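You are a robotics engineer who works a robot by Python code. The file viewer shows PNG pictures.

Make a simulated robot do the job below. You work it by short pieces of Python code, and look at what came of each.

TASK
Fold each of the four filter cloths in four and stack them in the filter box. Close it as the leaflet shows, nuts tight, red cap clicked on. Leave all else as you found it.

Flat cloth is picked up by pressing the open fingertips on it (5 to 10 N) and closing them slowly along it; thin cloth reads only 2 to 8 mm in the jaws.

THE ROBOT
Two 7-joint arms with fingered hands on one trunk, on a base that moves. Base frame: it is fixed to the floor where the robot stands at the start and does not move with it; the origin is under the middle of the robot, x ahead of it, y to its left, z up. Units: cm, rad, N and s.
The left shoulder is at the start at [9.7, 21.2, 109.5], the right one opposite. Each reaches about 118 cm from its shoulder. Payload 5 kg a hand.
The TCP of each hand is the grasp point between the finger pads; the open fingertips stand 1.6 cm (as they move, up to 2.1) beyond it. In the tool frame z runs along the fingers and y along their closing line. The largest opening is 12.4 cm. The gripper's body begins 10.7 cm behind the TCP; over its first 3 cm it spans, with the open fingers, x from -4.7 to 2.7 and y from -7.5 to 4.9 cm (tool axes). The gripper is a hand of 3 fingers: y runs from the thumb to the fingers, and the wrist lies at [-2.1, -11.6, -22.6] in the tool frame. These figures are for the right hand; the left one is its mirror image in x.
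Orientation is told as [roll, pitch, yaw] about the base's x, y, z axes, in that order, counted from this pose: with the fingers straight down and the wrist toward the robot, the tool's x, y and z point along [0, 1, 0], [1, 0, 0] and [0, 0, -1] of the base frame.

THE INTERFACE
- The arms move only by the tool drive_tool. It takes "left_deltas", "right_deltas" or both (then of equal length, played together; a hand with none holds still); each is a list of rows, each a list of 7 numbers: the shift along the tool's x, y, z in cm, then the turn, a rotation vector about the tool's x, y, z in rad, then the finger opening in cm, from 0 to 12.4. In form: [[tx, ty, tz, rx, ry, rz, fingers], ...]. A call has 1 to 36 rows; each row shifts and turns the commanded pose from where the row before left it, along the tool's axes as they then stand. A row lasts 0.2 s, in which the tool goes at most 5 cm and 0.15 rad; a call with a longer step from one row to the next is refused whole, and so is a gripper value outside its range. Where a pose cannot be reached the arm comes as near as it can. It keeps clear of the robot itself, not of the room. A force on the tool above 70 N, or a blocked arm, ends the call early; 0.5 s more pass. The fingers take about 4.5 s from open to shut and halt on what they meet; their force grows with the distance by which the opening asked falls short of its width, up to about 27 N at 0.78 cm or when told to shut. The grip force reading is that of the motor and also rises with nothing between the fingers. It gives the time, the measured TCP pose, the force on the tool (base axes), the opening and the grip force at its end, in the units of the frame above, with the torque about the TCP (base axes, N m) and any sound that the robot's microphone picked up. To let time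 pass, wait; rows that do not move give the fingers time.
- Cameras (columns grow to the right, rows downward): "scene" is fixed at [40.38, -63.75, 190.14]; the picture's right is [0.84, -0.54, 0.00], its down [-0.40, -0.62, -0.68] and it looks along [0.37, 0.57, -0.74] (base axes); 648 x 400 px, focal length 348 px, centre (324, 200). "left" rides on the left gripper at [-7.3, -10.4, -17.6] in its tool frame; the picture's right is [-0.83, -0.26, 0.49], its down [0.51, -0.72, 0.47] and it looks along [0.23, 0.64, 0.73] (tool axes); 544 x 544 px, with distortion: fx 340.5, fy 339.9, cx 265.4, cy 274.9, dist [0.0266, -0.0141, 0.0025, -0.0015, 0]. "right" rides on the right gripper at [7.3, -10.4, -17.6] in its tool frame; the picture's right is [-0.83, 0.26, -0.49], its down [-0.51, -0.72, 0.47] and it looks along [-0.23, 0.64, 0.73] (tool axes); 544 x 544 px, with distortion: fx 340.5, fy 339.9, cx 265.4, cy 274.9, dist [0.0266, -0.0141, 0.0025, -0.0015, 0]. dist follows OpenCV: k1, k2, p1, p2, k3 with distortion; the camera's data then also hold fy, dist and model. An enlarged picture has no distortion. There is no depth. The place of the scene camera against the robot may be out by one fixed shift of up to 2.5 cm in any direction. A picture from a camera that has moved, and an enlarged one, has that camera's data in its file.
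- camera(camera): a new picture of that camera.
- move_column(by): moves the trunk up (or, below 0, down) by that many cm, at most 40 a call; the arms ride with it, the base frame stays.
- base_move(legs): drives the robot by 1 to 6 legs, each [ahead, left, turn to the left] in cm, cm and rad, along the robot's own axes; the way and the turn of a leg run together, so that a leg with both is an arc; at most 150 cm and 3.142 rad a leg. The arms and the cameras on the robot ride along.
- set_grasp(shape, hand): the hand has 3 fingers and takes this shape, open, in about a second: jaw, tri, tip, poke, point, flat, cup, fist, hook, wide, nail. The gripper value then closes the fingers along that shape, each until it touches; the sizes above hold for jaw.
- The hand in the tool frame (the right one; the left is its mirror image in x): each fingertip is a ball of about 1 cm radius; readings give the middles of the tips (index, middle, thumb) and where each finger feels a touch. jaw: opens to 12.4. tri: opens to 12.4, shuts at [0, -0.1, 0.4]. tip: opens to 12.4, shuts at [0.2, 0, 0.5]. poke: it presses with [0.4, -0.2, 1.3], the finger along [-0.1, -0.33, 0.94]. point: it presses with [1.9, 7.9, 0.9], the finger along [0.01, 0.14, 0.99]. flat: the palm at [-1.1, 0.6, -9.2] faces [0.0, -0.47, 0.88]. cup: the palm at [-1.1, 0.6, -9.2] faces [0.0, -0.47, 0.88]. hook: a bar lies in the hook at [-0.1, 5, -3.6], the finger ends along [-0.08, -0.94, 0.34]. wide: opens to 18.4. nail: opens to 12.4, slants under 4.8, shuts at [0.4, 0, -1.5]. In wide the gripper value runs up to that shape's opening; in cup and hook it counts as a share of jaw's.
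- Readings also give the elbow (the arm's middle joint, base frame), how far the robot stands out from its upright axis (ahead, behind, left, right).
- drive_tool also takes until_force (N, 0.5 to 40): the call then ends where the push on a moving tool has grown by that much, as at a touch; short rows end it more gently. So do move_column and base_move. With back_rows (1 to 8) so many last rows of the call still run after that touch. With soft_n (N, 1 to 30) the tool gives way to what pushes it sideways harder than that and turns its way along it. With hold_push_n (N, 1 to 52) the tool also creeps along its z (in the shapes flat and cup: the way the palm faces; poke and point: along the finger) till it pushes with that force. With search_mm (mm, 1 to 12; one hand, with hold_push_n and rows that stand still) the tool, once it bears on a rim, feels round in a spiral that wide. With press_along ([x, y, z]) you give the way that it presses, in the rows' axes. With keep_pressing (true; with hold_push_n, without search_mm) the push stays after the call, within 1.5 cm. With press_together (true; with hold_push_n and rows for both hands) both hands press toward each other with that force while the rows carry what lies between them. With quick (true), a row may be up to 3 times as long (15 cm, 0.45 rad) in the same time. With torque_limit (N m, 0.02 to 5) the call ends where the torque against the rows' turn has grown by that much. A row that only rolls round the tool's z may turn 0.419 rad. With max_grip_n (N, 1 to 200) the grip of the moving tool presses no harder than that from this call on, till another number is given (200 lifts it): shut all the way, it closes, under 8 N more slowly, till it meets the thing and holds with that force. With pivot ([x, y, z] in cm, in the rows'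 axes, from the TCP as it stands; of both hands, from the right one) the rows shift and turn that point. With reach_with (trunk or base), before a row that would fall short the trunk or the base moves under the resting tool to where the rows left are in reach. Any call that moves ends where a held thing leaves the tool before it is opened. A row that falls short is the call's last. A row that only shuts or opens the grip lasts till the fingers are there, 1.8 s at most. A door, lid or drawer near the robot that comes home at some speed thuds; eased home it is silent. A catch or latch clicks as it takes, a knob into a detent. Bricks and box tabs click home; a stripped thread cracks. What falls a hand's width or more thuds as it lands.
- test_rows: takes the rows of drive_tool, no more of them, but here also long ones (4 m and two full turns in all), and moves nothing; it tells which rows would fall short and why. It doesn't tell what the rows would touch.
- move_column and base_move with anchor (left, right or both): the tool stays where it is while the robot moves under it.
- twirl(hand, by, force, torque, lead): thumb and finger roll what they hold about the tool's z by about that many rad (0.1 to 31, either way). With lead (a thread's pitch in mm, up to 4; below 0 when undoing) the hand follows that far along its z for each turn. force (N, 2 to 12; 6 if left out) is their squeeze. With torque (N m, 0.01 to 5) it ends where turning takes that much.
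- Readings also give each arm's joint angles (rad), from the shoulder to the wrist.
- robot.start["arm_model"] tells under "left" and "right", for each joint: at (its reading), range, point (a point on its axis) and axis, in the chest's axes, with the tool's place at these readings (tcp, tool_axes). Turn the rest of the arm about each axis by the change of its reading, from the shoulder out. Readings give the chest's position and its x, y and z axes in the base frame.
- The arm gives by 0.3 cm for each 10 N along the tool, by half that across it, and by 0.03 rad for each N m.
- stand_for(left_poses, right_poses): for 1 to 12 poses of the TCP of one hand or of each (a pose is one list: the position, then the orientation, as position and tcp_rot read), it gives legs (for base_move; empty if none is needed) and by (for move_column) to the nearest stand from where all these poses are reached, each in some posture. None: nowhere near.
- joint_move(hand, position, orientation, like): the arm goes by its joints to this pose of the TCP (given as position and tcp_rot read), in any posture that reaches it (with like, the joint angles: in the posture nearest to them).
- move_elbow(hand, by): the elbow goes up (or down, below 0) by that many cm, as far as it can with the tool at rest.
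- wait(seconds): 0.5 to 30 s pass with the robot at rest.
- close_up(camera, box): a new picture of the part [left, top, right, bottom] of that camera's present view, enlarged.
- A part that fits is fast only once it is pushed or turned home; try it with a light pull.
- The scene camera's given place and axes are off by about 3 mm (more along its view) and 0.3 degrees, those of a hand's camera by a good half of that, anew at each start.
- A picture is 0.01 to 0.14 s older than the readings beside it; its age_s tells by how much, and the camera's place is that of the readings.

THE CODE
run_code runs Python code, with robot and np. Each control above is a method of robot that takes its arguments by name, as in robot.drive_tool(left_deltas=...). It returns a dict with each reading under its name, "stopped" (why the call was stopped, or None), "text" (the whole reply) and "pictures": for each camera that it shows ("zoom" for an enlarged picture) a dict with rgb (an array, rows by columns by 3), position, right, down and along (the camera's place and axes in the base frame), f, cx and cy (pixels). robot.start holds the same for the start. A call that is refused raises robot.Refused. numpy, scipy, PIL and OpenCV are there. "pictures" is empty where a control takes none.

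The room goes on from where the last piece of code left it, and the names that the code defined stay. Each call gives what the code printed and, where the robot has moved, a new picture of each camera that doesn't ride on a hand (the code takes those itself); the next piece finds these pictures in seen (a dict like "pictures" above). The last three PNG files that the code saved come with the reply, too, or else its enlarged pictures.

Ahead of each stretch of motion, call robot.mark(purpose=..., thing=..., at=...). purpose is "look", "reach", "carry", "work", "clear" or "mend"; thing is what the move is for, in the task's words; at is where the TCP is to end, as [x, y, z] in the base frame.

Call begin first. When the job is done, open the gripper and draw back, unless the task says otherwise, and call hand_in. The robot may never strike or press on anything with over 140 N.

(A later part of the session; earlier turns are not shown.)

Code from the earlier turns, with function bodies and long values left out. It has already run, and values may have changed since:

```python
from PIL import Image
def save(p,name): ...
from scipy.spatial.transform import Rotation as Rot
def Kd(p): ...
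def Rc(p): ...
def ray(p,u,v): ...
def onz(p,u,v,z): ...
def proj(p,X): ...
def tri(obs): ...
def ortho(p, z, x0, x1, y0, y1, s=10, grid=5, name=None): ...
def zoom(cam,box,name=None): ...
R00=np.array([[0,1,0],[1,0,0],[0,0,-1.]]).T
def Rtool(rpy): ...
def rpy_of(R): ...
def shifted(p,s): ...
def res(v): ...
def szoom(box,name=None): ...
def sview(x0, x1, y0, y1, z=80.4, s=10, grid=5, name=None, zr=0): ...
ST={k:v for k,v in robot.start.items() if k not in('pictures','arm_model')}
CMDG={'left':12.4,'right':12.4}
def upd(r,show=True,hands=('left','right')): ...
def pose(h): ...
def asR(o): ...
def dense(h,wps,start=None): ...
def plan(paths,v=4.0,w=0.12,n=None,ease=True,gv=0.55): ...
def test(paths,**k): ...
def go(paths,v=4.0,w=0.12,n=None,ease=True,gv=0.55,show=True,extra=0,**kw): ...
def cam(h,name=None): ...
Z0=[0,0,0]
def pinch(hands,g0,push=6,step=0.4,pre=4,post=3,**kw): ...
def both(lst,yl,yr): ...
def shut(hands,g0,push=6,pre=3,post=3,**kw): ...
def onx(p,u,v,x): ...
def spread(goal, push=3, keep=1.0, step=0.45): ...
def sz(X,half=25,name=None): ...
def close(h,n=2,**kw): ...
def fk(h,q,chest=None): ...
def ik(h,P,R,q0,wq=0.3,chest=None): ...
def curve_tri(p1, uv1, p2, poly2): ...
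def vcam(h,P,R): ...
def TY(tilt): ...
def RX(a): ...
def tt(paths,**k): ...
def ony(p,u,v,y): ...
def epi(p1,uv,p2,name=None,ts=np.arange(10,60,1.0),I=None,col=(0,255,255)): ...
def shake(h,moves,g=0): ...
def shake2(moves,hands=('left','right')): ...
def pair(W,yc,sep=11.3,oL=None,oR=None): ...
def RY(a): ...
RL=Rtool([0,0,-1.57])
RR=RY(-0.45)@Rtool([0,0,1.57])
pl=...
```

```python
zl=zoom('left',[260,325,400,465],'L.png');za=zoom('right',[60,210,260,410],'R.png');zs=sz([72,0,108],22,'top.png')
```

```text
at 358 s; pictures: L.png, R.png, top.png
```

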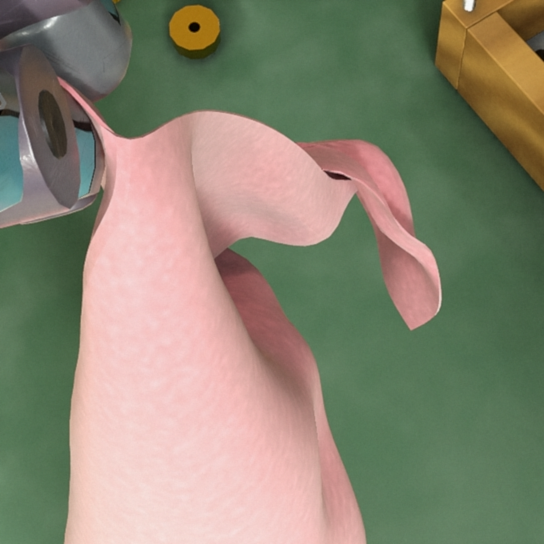

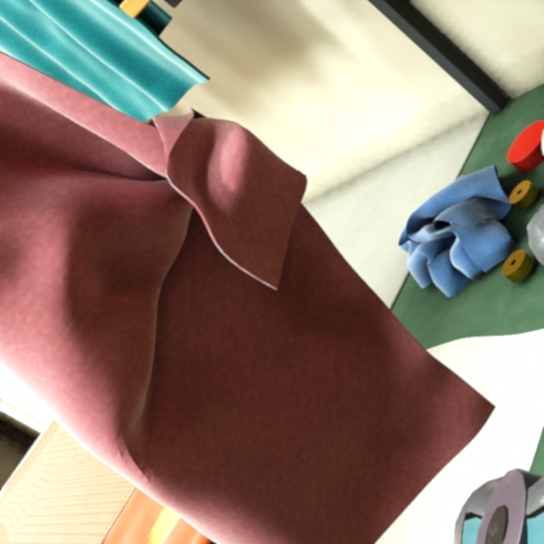

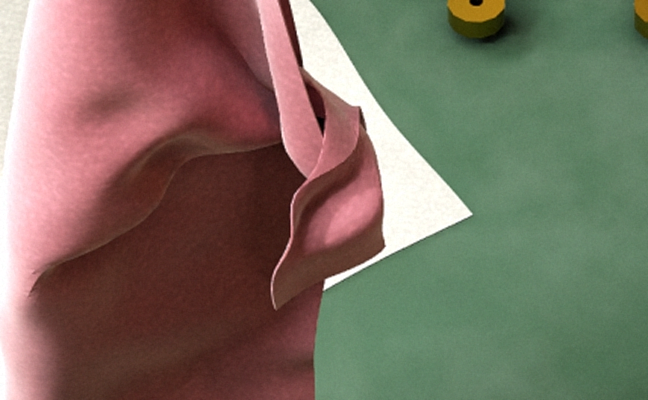

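```python
mv=[[5,0,0],[6,0,0],[0,0,0],[-10,0,0],[-10,0,0],[0,0,0],[10,0,0],[10,0,0],[-7,0,0],[-9,0,0],[-4,0,0],[4,0,0],[5,0,0],[0,0,0]]
r=shake2(mv,hands=('left',))
r=upd(robot.wait(seconds=3.0),show=False)
zl=cam('left','L.png');za=cam('right','R.png');zs=sz([70,4,106],50,'top.png')
```

```text
t 361.3 stopped: None
  left [70.05, 4.94, 128.01] [-0.345, 0.005, -0.201] F [0.8, 0.0, -0.1] T [0.01, 0.13, -0.08] w 0.0 gf 7.5
at 365 s; pictures: scene, L.png, R.png, top.png
```

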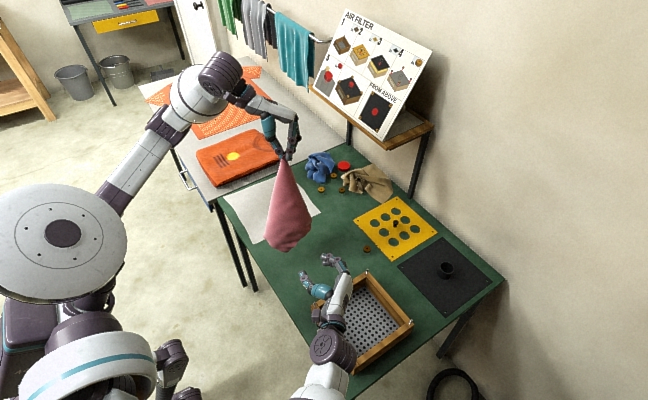

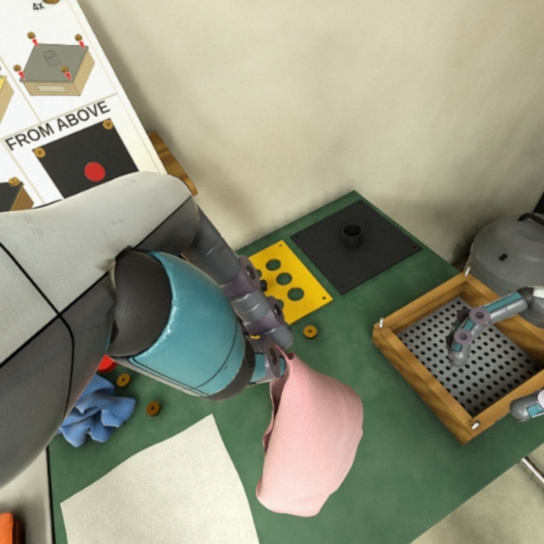

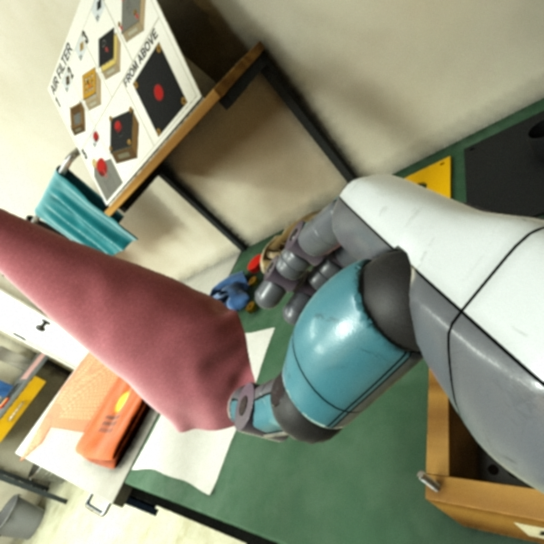

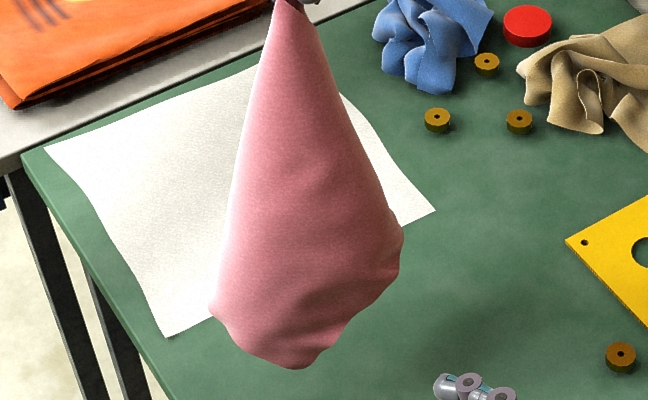

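```python
robot.mark(purpose='work',thing='pink filter cloth',at=[70,5,128])
pl={'left':[([70,5,128],[-0.35,0,-1.4],0),([70,5,128],[-0.35,0,-2.6],0)]}
if tt(pl,w=0.13):
    r=go(pl,w=0.13)
    r=upd(robot.wait(seconds=1.5),show=False)
    zl=cam('left','L.png');za=cam('right','R.png');zs=sz([70,4,106],50,'top.png')
```

```text
20 left hand would fall short: row 17, 18, 19 (row 17: joint 5, 6 at its end (1 is at the shoulder); short by 0.2 cm and 0.14 rad; the last pose is in reach with the trunk moved by 15.0 cm; with reach_with the robot looks for a place from which the rows are in re
at 365 s; pictures: scene
```

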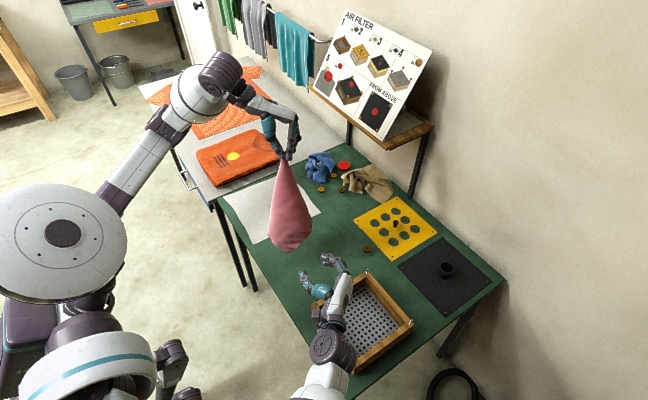

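```python
for z,ro,yw in [(124,-0.1,-2.6),(124,0.1,-2.6),(124,0,-2.3),(122,0.2,-2.5)]:
    pl={'left':[([70,5,126],[-0.25,0,-1.4],0),([70,5,z],[ro,0,yw],0)]}
    if tt(pl,w=0.13): 
        print(z,ro,yw)
        r=go(pl,w=0.13)
        r=upd(robot.wait(seconds=1.5),show=False)
        zl=cam('left','L.png');za=cam('right','R.png');zs=sz([70,4,104],50,'top.png')
        break
```

```text
21 every row is in reach
124 -0.1 -2.6
t 372.4 stopped: None
  left [70.1, 4.97, 124.01] [-0.099, -0.004, -2.601] F [0.6, 0.2, -0.1] T [-0.04, 0.1, 0.0] w 0.0 gf 6.8
at 375 s; pictures: scene, L.png, R.png, top.png
```

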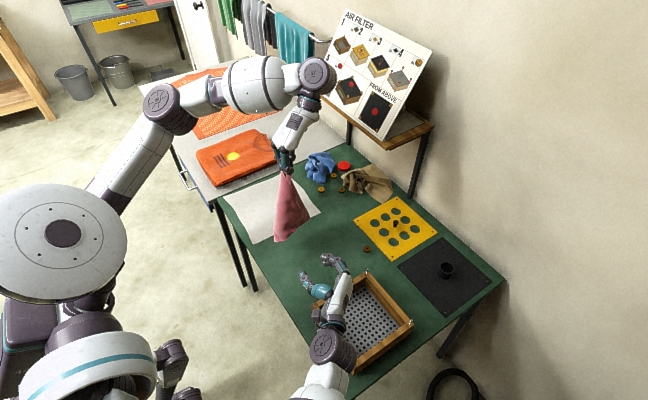

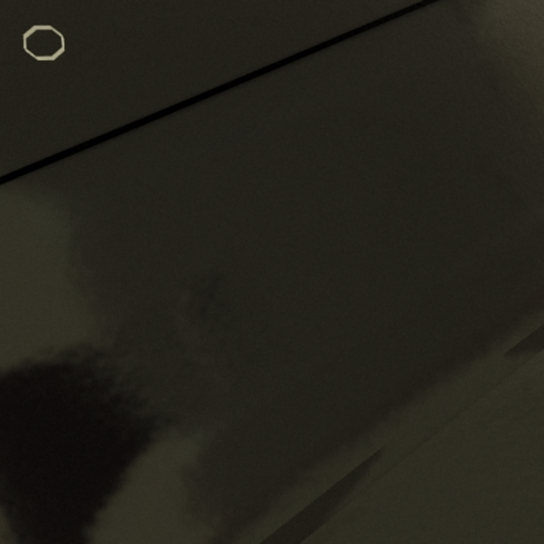

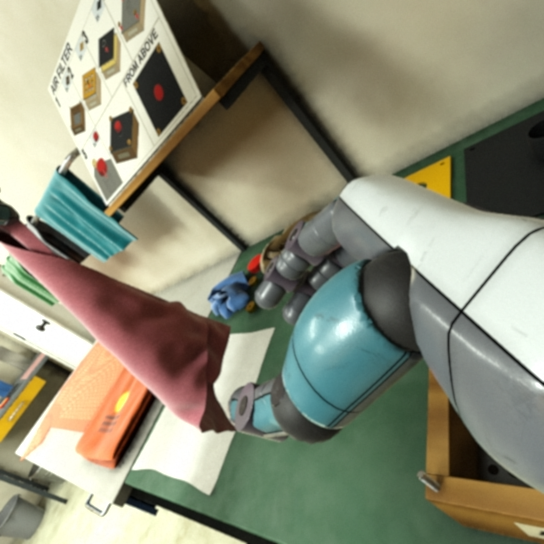

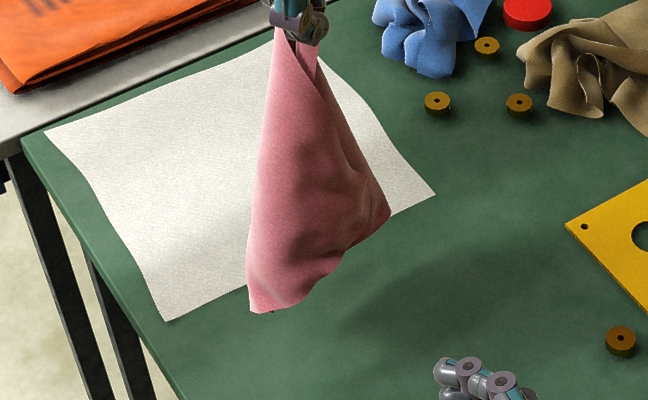

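```python
za=zoom('right',[110,260,290,440],'R.png');zs=sz([73,2,102],22,'top.png')
```

```text
at 377 s; pictures: R.png, top.png
```

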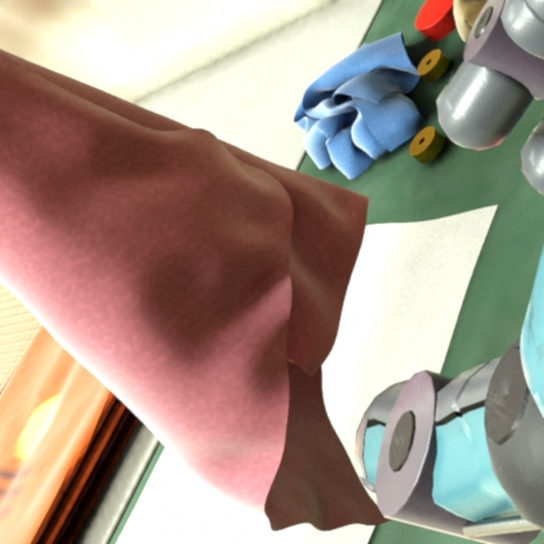

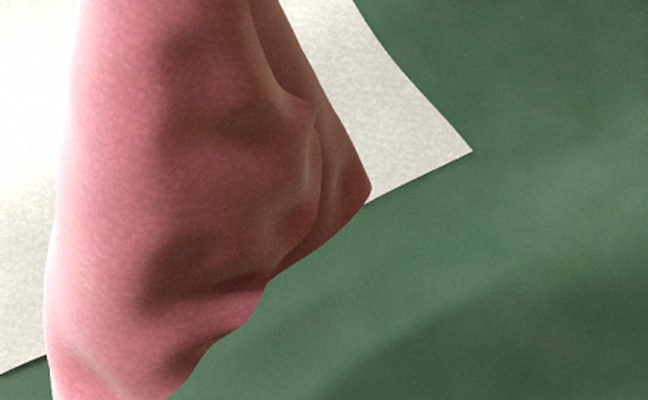

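```python
for yw in (-0.9,-1.2,-0.5):
    pl={'left':[([70,5,124],[0.35,0,-1.9],0),([70,5,124],[0.7,0,yw],0)]}
    if tt(pl,w=0.13): 
        print(yw)
        r=go(pl,w=0.13)
        r=upd(robot.wait(seconds=1.5),show=False)
        zl=cam('left','L.png');za=cam('right','R.png');zs=sz([70,4,104],50,'top.png')
        break
```

```text
16 every row is in reach
-0.9
t 380.2 stopped: None
  left [69.96, 4.95, 124.05] [0.703, -0.005, -0.902] F [0.9, -0.2, -0.5] T [-0.02, 0.08, -0.02] w 0.0 gf 6.4
at 383 s; pictures: scene, L.png, R.png, top.png
```

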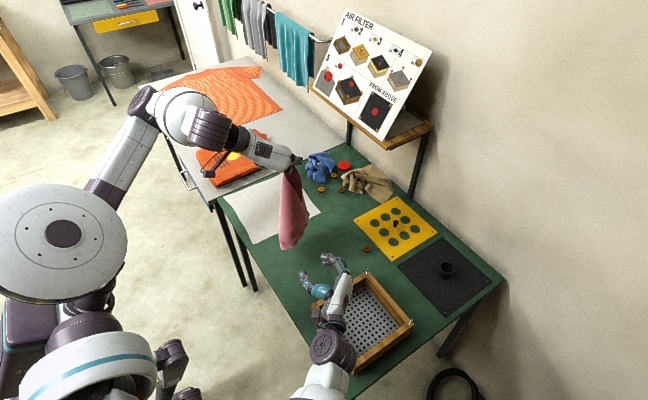

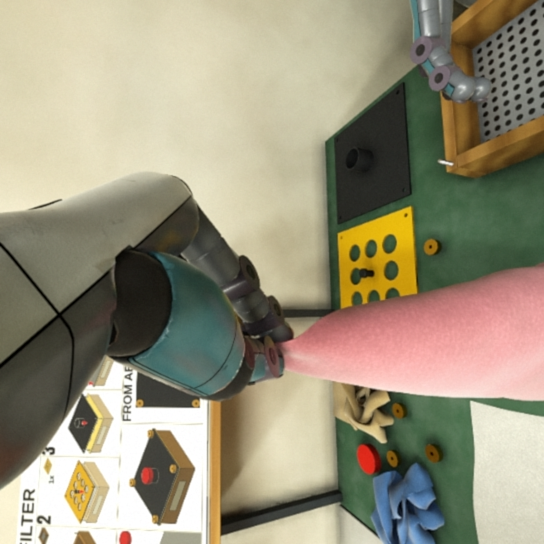

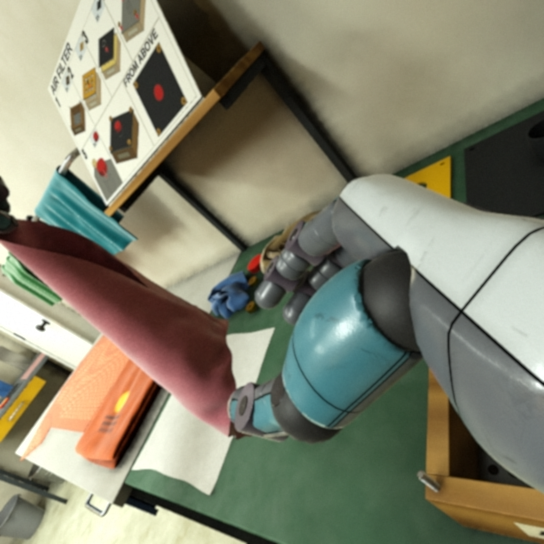

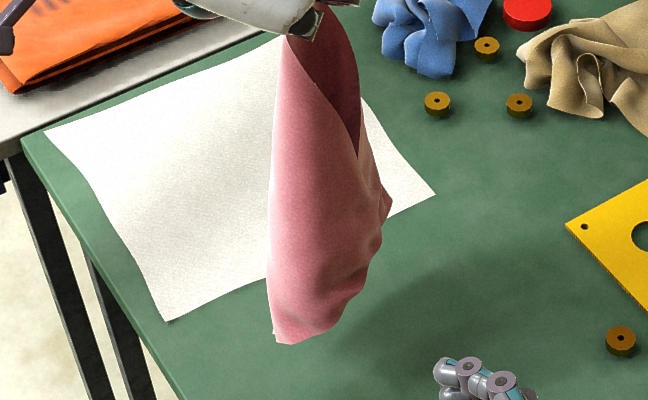

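```python
pl={'left':[([70,1,124],[0.55,0,-1.75],0)],'right':[([70,-17,111],[1.3,0,0.5],4)]}
if tt(pl,w=0.11):
    robot.mark(purpose='reach',thing='pink filter cloth edge',at=[72,-4,113])
    r=go(pl,w=0.11)
    r=upd(robot.wait(seconds=1.5),show=False)
    zl=cam('left','L.png');za=cam('right','R.png');zs=sz([70,0,108],36,'top.png')
```

```text
10 every row is in reach
t 385.4 stopped: None
  left [70.01, 0.95, 123.98] [0.551, 0.003, -1.743] F [0.6, 0.2, -0.1] T [-0.03, 0.12, -0.07] w 0.0 gf 7.3
  right [69.92, -17.02, 111.04] [1.302, -0.002, 0.504] F [1.3, -0.6, -1.2] T [0.2, 0.06, 0.2] w 4.14 gf 0.0
at 388 s; pictures: scene, L.png, R.png, top.png
```

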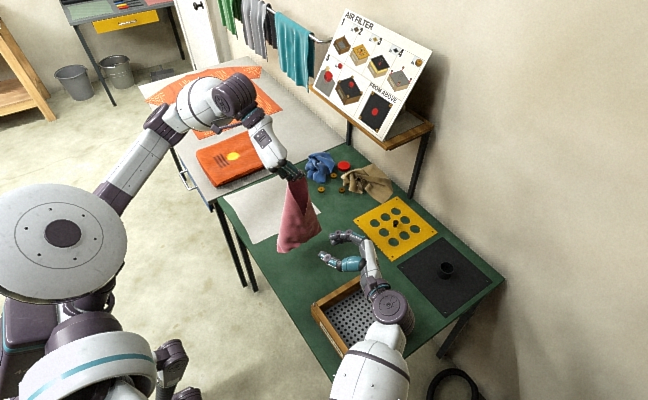

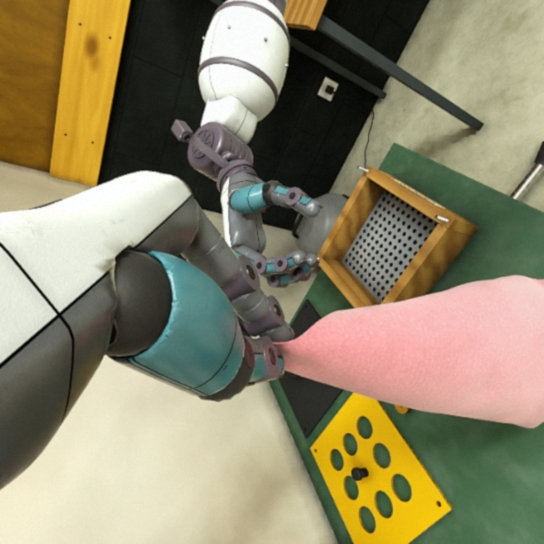

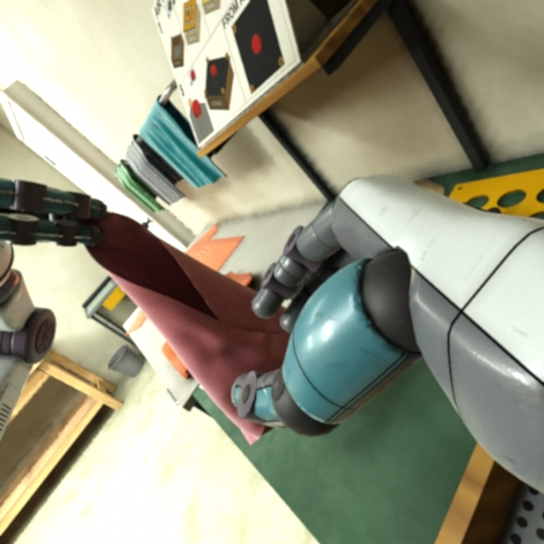

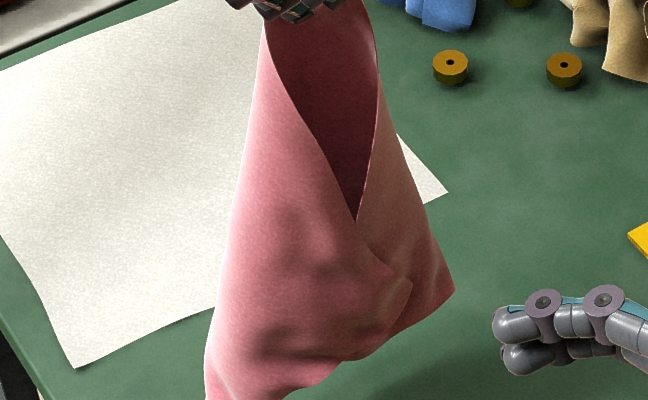

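```python
za=zoom('right',[80,190,310,420],'R.png')
fe=[(270,50),(290,100),(320,143),(340,185),(358,228),(385,262),(412,283)]
I=None
for i,uv in enumerate(fe):
    I=epi(zs,uv,za,I=I,ts=np.arange(85,115,1.0),col=[(0,255,255),(255,255,0),(0,255,0),(255,255,255)][i%4])
I.save('top.png')
```

```text
at 390 s; pictures: R.png, top.png
```

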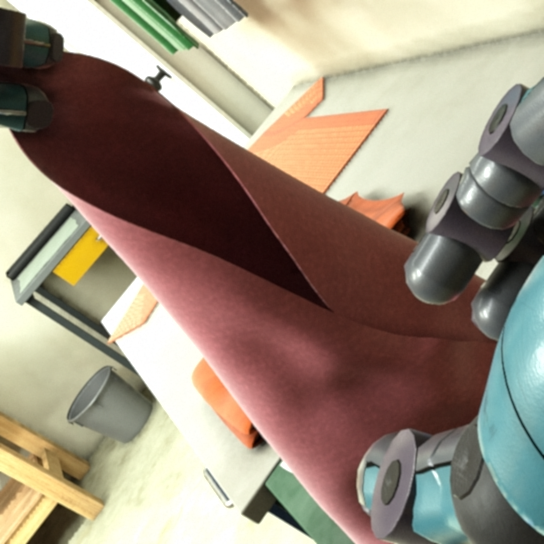

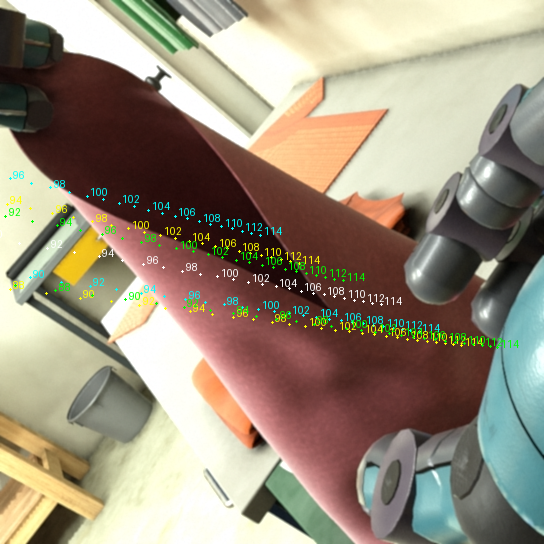

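```python
for uv,t_ in zip(fe,(98.4,100.3,103,106,108.5,111,113)):
    o,d=ray(zs,*uv);X=o+d*t_;print(X.round(1),round(float(np.linalg.norm(X-pose('left')[0])),1))
print(tri([(za,333,311),(zs,357,222)]))
be=[(160,92),(215,150),(260,215),(333,311)]
for uv in [(378,70),(374,130),(366,175)]:print(curve_tri(zs,uv,za,be))
```

```text
[ 68.    1.3 119.7] 4.7
[ 68.5   0.5 116.5] 7.6
[ 6.970e+01 -1.000e-01  1.129e+02] 11.1
[ 70.7  -0.3 109.1] 14.9
[ 71.3  -0.9 105.6] 18.5
[ 72.5  -1.5 102.4] 21.9
[ 74.   -2.1 100.1] 24.4
(array([ 70.58592637,  -2.23915787, 108.10616285]), [0.08, 0.08])
(array([ 73.2,  -0.6, 117.1]), 0.01, array([201., 136.]))
(array([ 72.2,  -1.6, 113.9]), 0.0, array([251., 201.]))
(array([ 71.4,  -1.8, 110.9]), 0.03, array([293., 259.]))
at 390 s; pictures: none, as the robot has not moved
```

```python
Og=[1.35,0,0.7];Rg=Rtool(Og)
Pg=np.array([67.5,0.6,115.3])-Rg@[-0.3,0,0.45];print(Pg)
pl={'right':[(Pg-Rg@[0,0.3,6],Og,3.2),(Pg,Og,2.8)]}
if tt(pl,v=2.2):
    r=go(pl,v=2.2)
    za=zoom('right',[140,250,360,470],'R.png');zs=sz([70,0,112],28,'top.png')
```

```text
[ 67.74053382   0.31442819 115.69127002]
11 every row is in reach
t 392.2 stopped: None
  right [67.68, 0.37, 115.64] [1.346, 0.003, 0.698] F [1.1, -0.7, -1.3] T [0.21, 0.1, 0.13] w 2.93 gf 0.1
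at 393 s; pictures: scene, R.png, top.png
```

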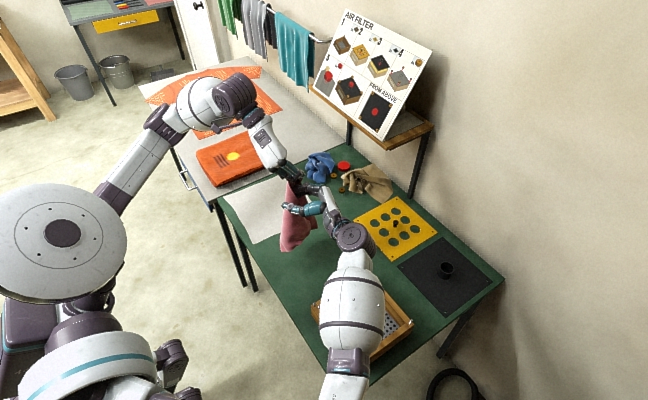

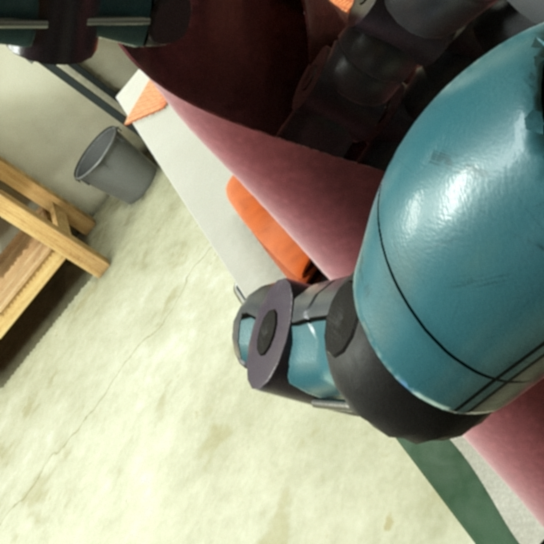

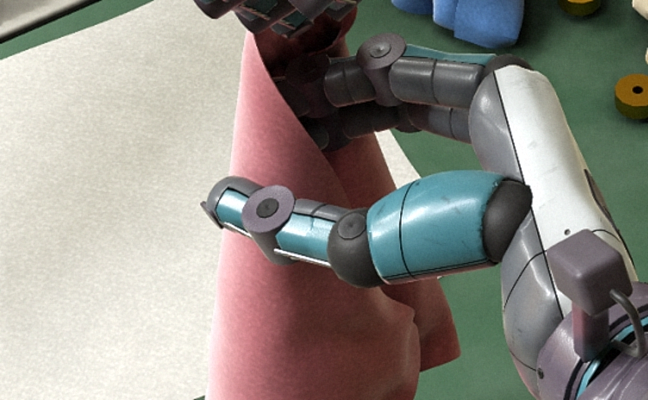

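```python
robot.mark(purpose='work',thing='pink filter cloth edge',at=[66,-5,105])
pl={'right':[([66.6,-1.0,114],Og,1.6),([65.8,-3,110],[1.35,0,0.6],1.4),([66,-5,105],[1.35,0,0.5],1.4)]}
if tt(pl,v=1.3):
    r=go(pl,v=1.3)
    za=zoom('right',[120,250,360,490],'R.png');zs=sz([68,-3,106],30,'top.png');zl=cam('left','L.png')
```

```text
12 every row is in reach
t 395.8 stopped: None
  right [66.08, -5.01, 104.93] [1.349, -0.007, 0.508] F [1.5, -0.9, -0.9] T [0.15, 0.06, 0.23] w 1.44 gf 0.1
at 397 s; pictures: scene, R.png, top.png, L.png
```

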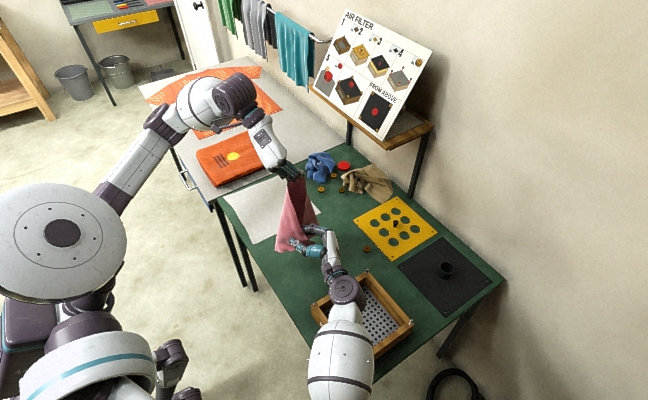

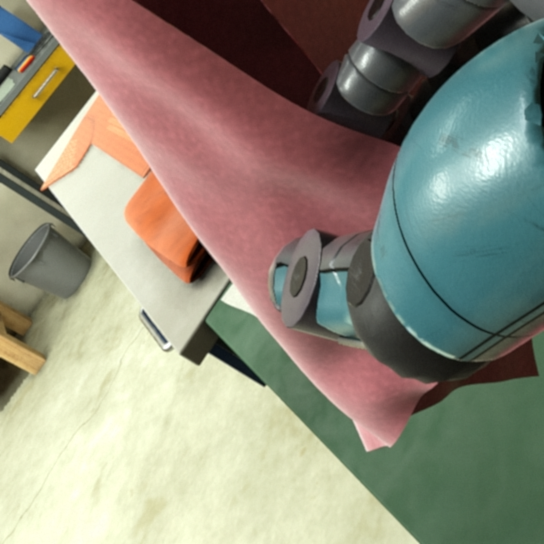

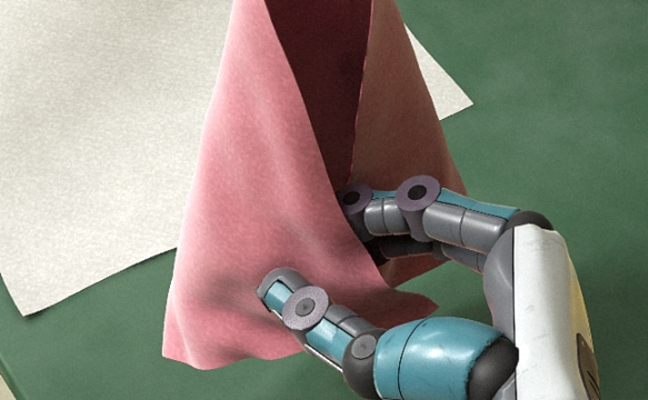

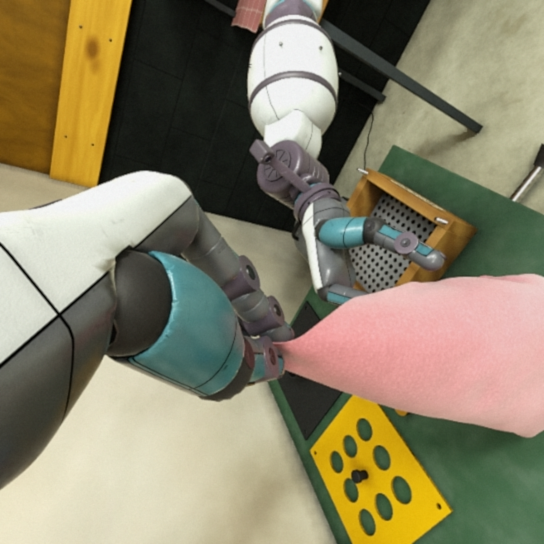

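```python
P,R=pose('right')
def onplane(p,u,v,P0,n):
    o,r=ray(p,u,v); return o+r*((P0-o)@n)/(r@n)
for k,uv in {'tip':(438,305),'e1':(392,288),'e2':(365,245),'e3':(335,192),'low1':(400,322),'low2':(305,352),'low3':(205,370)}.items():
    print(k,[( (R.T@(X-P)).round(1).tolist(),round(float(np.linalg.norm(X-pose('left')[0])),1)) for X in (onplane(zs,*uv,P+R[:,1]*yy,R[:,1]) for yy in (0,1,2))])
```

```text
tip [([-0.3, -0.0, -6.6], 21.3), ([-1.7, 1.0, -5.6], 22.2), ([-3.2, 2.0, -4.7], 23.2)]
e1 [([0.0, -0.0, -4.2], 20.6), ([-1.4, 1.0, -3.2], 21.6), ([-2.9, 2.0, -2.3], 22.7)]
e2 [([2.6, -0.0, -3.5], 18.1), ([1.2, 1.0, -2.5], 19.0), ([-0.2, 2.0, -1.5], 20.0)]
e3 [([5.8, -0.0, -2.9], 15.1), ([4.4, 1.0, -1.9], 15.9), ([3.1, 2.0, -0.8], 16.8)]
low1 [([-2.4, -0.0, -4.0], 22.8), ([-3.9, 1.0, -3.0], 23.9), ([-5.4, 2.0, -2.0], 25.1)]
low2 [([-7.2, -0.0, 2.6], 27.5), ([-8.8, 1.0, 3.7], 29.0), ([-10.4, 2.0, 4.9], 30.5)]
low3 [([-11.6, -0.0, 10.1], 33.4), ([-13.3, 1.0, 11.4], 35.2), ([-15.0, 2.0, 12.6], 37.1)]
at 397 s; pictures: none, as the robot has not moved
```

```python
pl={'right':[(P+R@[-3.0,0.3,-2.0],R,1.6)]}
r=go(pl,v=1.0)
za=zoom('right',[140,270,360,490],'R.png');zs=sz([68,-5,102],22,'top.png')
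P,R=pose('right');print(proj(zs,P+R@[0,0,0.45]))
```

```text
t 398.0 stopped: None
  right [67.61, -7.13, 102.44] [1.349, -0.007, 0.509] F [1.2, -1.0, -0.9] T [0.15, 0.05, 0.16] w 1.56 gf 0.1
[[337.36136364 244.25416069]]
at 399 s; pictures: scene, R.png, top.png
```

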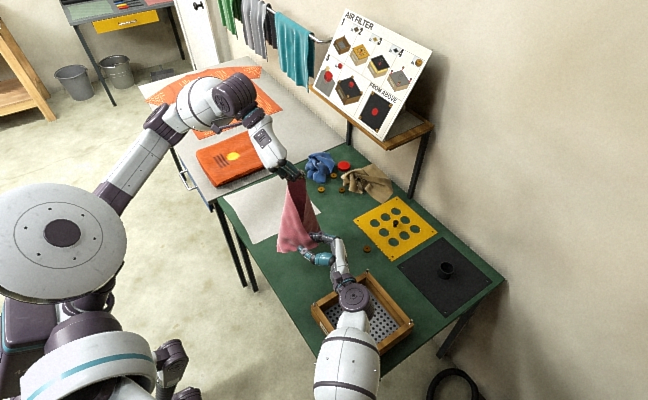

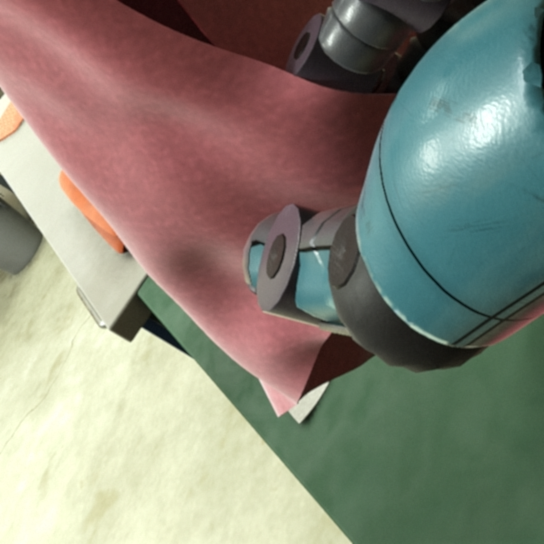

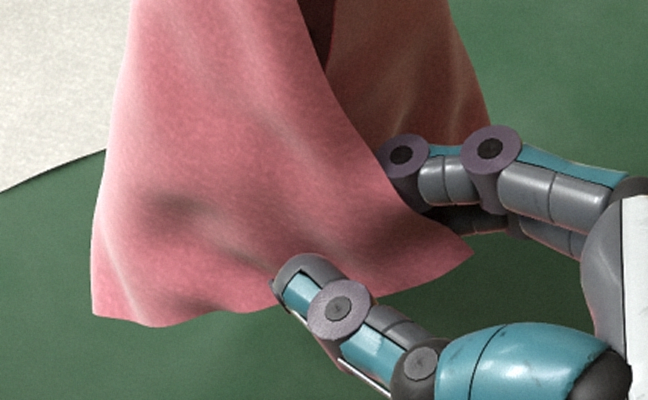

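```python
for k,uv in {'tip':(473,253),'e1':(420,214),'e2':(385,172),'low1':(430,282),'low2':(375,298),'low3':(265,307)}.items():
    print(k,[( (R.T@(X-P)).round(1).tolist(),round(float(np.linalg.norm(X-pose('left')[0])),1)) for X in (onplane(zs,*uv,P+R[:,1]*yy,R[:,1]) for yy in (0,0.8,1.6))])
```

```text
tip [([1.8, -0.0, -5.3], 22.3), ([0.6, 0.8, -4.6], 23.0), ([-0.6, 1.6, -3.8], 23.8)]
e1 [([3.1, -0.0, -3.6], 20.7), ([1.9, 0.8, -2.8], 21.4), ([0.7, 1.6, -2.1], 22.3)]
e2 [([4.8, -0.0, -2.7], 18.9), ([3.6, 0.8, -1.9], 19.6), ([2.5, 1.6, -1.2], 20.4)]
low1 [([-0.6, -0.0, -3.1], 24.0), ([-1.8, 0.8, -2.3], 24.9), ([-3.0, 1.6, -1.5], 25.8)]
low2 [([-2.5, -0.0, -0.4], 25.5), ([-3.7, 0.8, 0.4], 26.6), ([-5.0, 1.6, 1.2], 27.6)]
low3 [([-5.1, 0.0, 4.9], 28.3), ([-6.4, 0.8, 5.8], 29.6), ([-7.7, 1.6, 6.7], 30.8)]
at 399 s; pictures: none, as the robot has not moved
```

```python
r=go({'right':[(P+R@[0.2,0.4,-2.1],R,1.4)]},v=0.9,show=False)
r=close('right')
zs=sz([68,-7,102],22,'top.png')
P,R=pose('right');print(np.linalg.norm(P-pose('left')[0]))
```

```text
t 402.7 stopped: None
  right [68.86, -8.67, 103.13] [1.349, -0.007, 0.508] F [1.1, -0.7, -1.0] T [0.17, 0.04, 0.16] w 0.0 gf 6.6
   | left_mean force: [0.57, 0.17, 0.09]
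   | right_mean force: [1.14, -0.78, -1.0]
   tips [[0.8, 0.43, 0.5], [-1.66, 0.4, 0.42], [-0.13, -1.01, 0.38]]
23.006549067602467
at 403 s; pictures: scene, top.png
```

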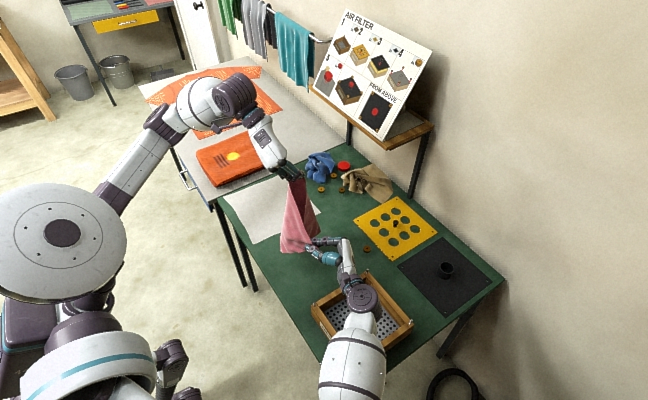

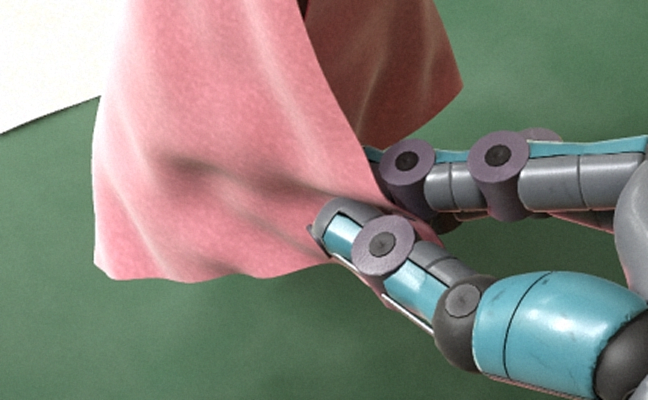

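```python
robot.mark(purpose='work',thing='pink filter cloth',at=[84,-11.3,113])
pl={'left':[([75,7,119],[0.25,0,-0.8],0),([84,12,113],Z0,0)],'right':[([75,-11,107],[0.8,0,0.25],0),([84,-11.3,113],[0.3,0,0],0)]}
if tt(pl,v=2.5):
    print(np.linalg.norm(plan.trace['left'][0]-plan.trace['right'][0],axis=1).round(1))
    r=go(pl,v=2.5)
    r=upd(robot.wait(seconds=0.6))
    La=cam('left','L.png');Ra=cam('right','R.png')
```

```text
17 every row is in reach
[22.9 22.8 22.6 22.4 22.2 22.  21.9 21.7 21.6 21.6 21.6 21.6 21.8 22.1
 22.6 23.  23.3]
t 407.6 stopped: None
  left [84.07, 12.08, 113.0] [-0.002, 0.002, 0.003] F [0.9, 0.3, 0.2] T [-0.05, 0.17, -0.06] w 0.0 gf 7.3
  right [84.11, -11.32, 112.84] [0.299, 0.009, -0.004] F [0.3, -0.2, -0.5] T [0.04, 0.01, 0.03] w 0.0 gf 7.1
t 408.3 stopped: None
  left [84.05, 12.07, 113.01] [-0.002, 0.0, 0.003] F [0.8, 0.0, 0.3] T [-0.01, 0.16, -0.04] w 0.0 gf 7.0
  right [84.1, -11.32, 112.85] [0.299, 0.009, -0.004] F [0.3, -0.2, -0.5] T [0.04, 0.02, 0.02] w 0.0 gf 6.8
   | left_mean force: [0.87, 0.11, 0.01]
   | right_mean force: [0.3, -0.17, -0.45]
at 409 s; pictures: scene, L.png, R.png
```

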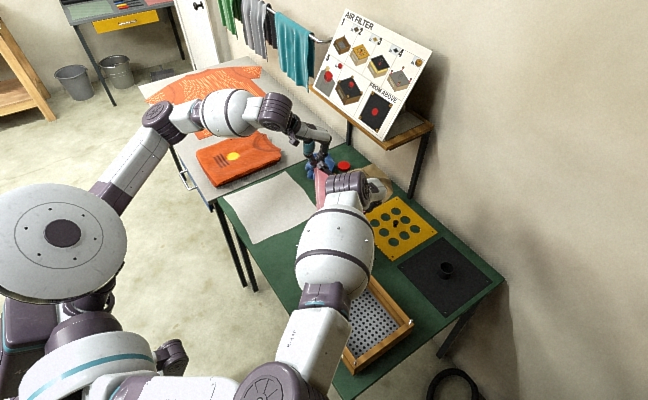

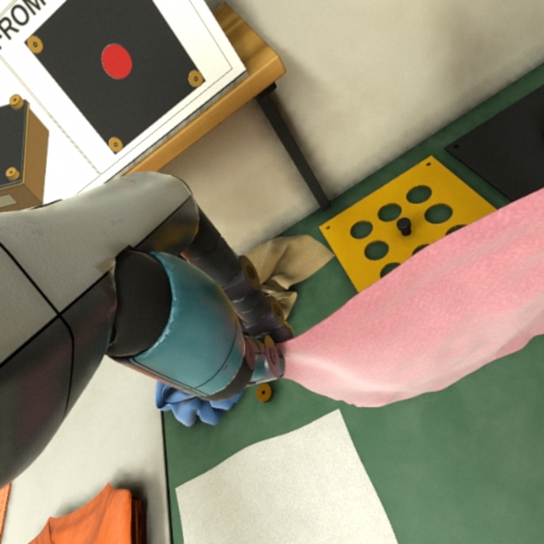

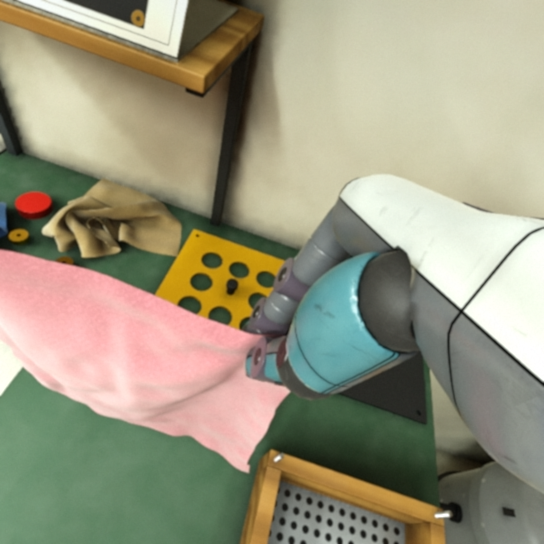

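```python
def two(W,yl,yr,oL=Z0,oR=[0.3,0,0]):
    return {'left':[([x,yl,z],RY(p)@Rtool(oL),0) for x,z,p in W],'right':[([x,yr,z],RY(p)@Rtool(oR),0) for x,z,p in W]}
r=go(two([(90,110.5,0)],12.6,-11.8),v=1.8,extra=1)
if abs(ST['left_force'][1]-ST['right_force'][1])<4:
    pl=two([(85.5,107.8,0),(81,104.5,0),(76,99,0),(71,93.5,0)],12.6,-11.8)
    if tt(pl,v=1.6):
        r=go(pl,v=1.6)
        La=cam('left','L.png');Ra=cam('right','R.png')
        a=np.array(ortho(La,80.4,62,95,-20,22,s=14));b=np.array(ortho(Ra,80.4,62,95,-20,22,s=14));Image.fromarray(np.hstack([a,b])).save('top.png')
```

```text
t 413.6 stopped: None
  left [89.94, 12.49, 110.43] [-0.002, 0.0, -0.005] F [0.6, -0.3, -0.1] T [-0.03, 0.1, -0.04] w 0.0 gf 7.3
  right [89.94, -11.89, 110.57] [0.302, -0.002, -0.003] F [0.2, 0.1, -0.3] T [0.03, 0.02, 0.03] w 0.0 gf 7.1
18 every row is in reach
t 417.9 stopped: None
  left [71.0, 12.69, 93.61] [0.003, 0.002, 0.002] F [0.6, -0.6, 0.4] T [-0.08, 0.14, -0.05] w 0.0 gf 6.9
  right [71.1, -11.83, 93.37] [0.302, -0.003, 0.005] F [0.5, 0.6, -0.6] T [0.1, 0.03, 0.06] w 0.0 gf 6.7
at 418 s; pictures: scene, L.png, R.png, top.png
```

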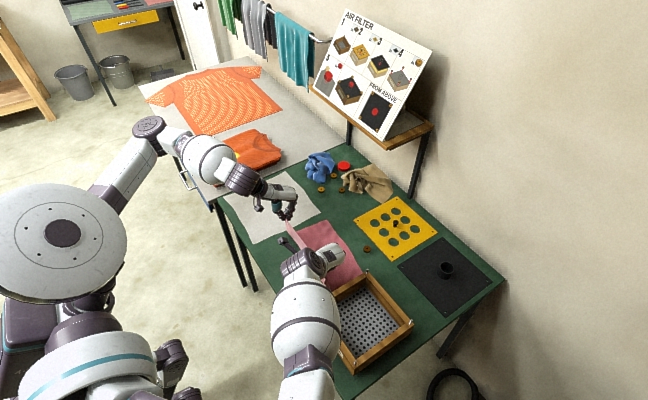

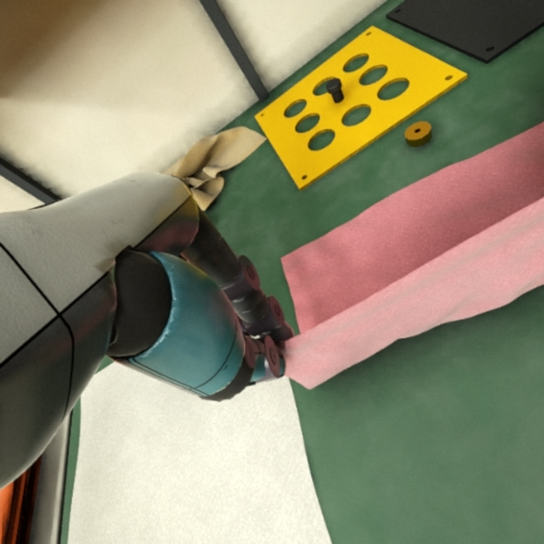

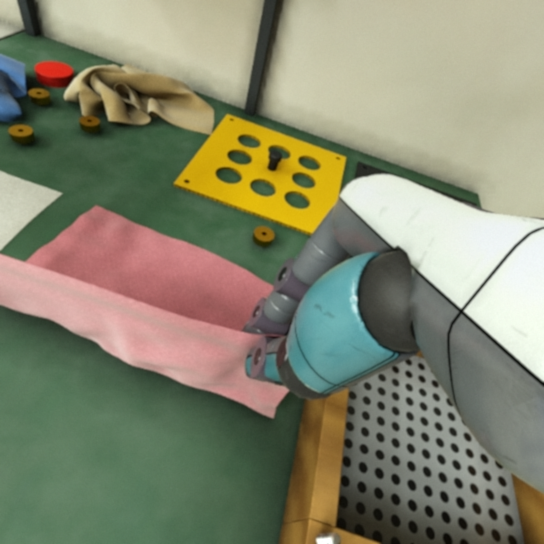

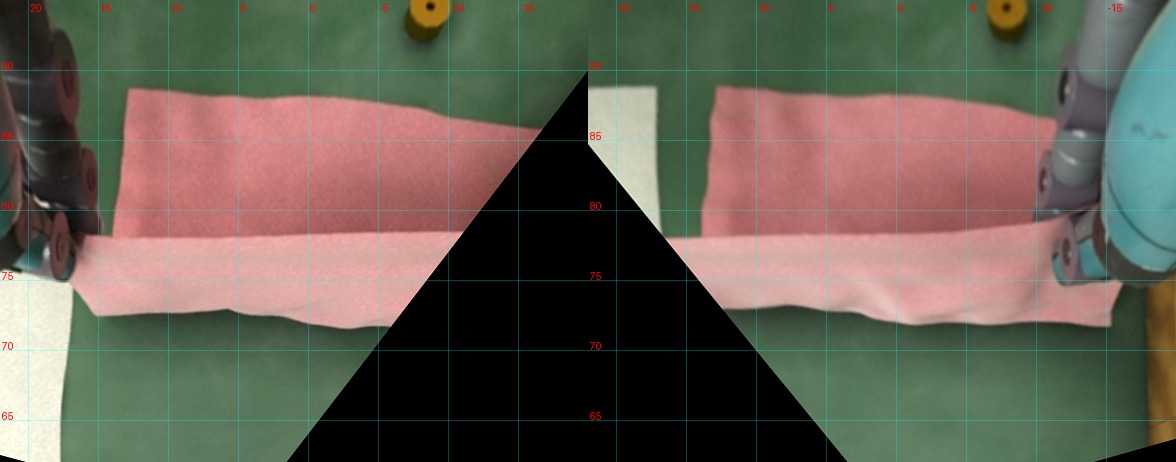

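```python
robot.mark(purpose='work',thing='pink filter cloth',at=[82.9,-13.5,83])
pl={'left':[([78,11.8,92],RY(0.2),0),([84.5,10.8,87.5],RY(0.4),0),([87.6,10.4,83.2],RY(0.55),0)],
    'right':[([76,-12.4,91],RY(0.2)@Rtool([0.1,0,0]),0),([80.6,-13.2,87],RY(0.4)@Rtool([-0.1,0,0]),0),([82.9,-13.4,83.2],RY(0.55)@Rtool([-0.15,0,0]),0)]}
pl['left']=[(p,R@R00,g) for p,R,g in pl['left']]
if tt(pl,v=1.6):
    print(np.linalg.norm(plan.trace['left'][0]-plan.trace['right'][0],axis=1).round(1))
    r=go(pl,v=1.6)
    La=cam('left','L.png');Ra=cam('right','R.png')
    a=np.array(ortho(La,80.6,62,95,-20,22,s=14));b=np.array(ortho(Ra,80.6,62,95,-20,22,s=14));Image.fromarray(np.hstack([a,b])).save('top.png')
```

```text
15 right hand would fall short: row 14, 15 (row 14: joint 2 at its end (1 is at the shoulder); short by 1.1 cm and 0.035 rad; another posture of the arm reaches the last pose; with reach_with the robot looks for a place from which the rows are in reach)
at 418 s; pictures: scene
```

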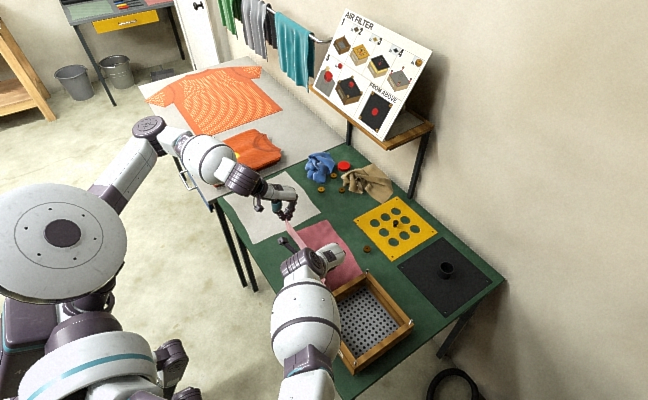

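```python
for p_,ro in [(0.5,-0.05),(0.42,-0.05),(0.35,-0.05)]:
    pl['right'][2]=([82.9,-13.3,83.2],RY(p_)@Rtool([ro,0,0]),0);pl['right'][1]=([80.6,-13.1,87],RY(0.3)@Rtool([-0.03,0,0]),0)
    if tt(pl,v=1.6):
        print(p_,np.linalg.norm(plan.trace['left'][0]-plan.trace['right'][0],axis=1).round(1))
        r=go(pl,v=1.6)
        La=cam('left','L.png');Ra=cam('right','R.png')
        a=np.array(ortho(La,80.6,62,95,-20,22,s=14));b=np.array(ortho(Ra,80.6,62,95,-20,22,s=14));Image.fromarray(np.hstack([a,b])).save('top.png')
        break
```

```text
15 every row is in reach
0.5 [24.5 24.4 24.4 24.4 24.3 24.3 24.3 24.3 24.2 24.2 24.2 24.2 24.2 24.2
 24.2]
t 422.0 stopped: None
  left [87.61, 10.41, 83.21] [0.005, 0.546, 0.002] F [0.5, -1.0, 0.1] T [-0.08, 0.14, -0.03] w 0.0 gf 6.8
  right [82.83, -13.38, 83.26] [-0.049, 0.501, -0.001] F [0.4, 1.5, -0.3] T [-0.04, 0.04, -0.03] w 0.0 gf 7.2
at 423 s; pictures: scene, L.png, R.png, top.png
```

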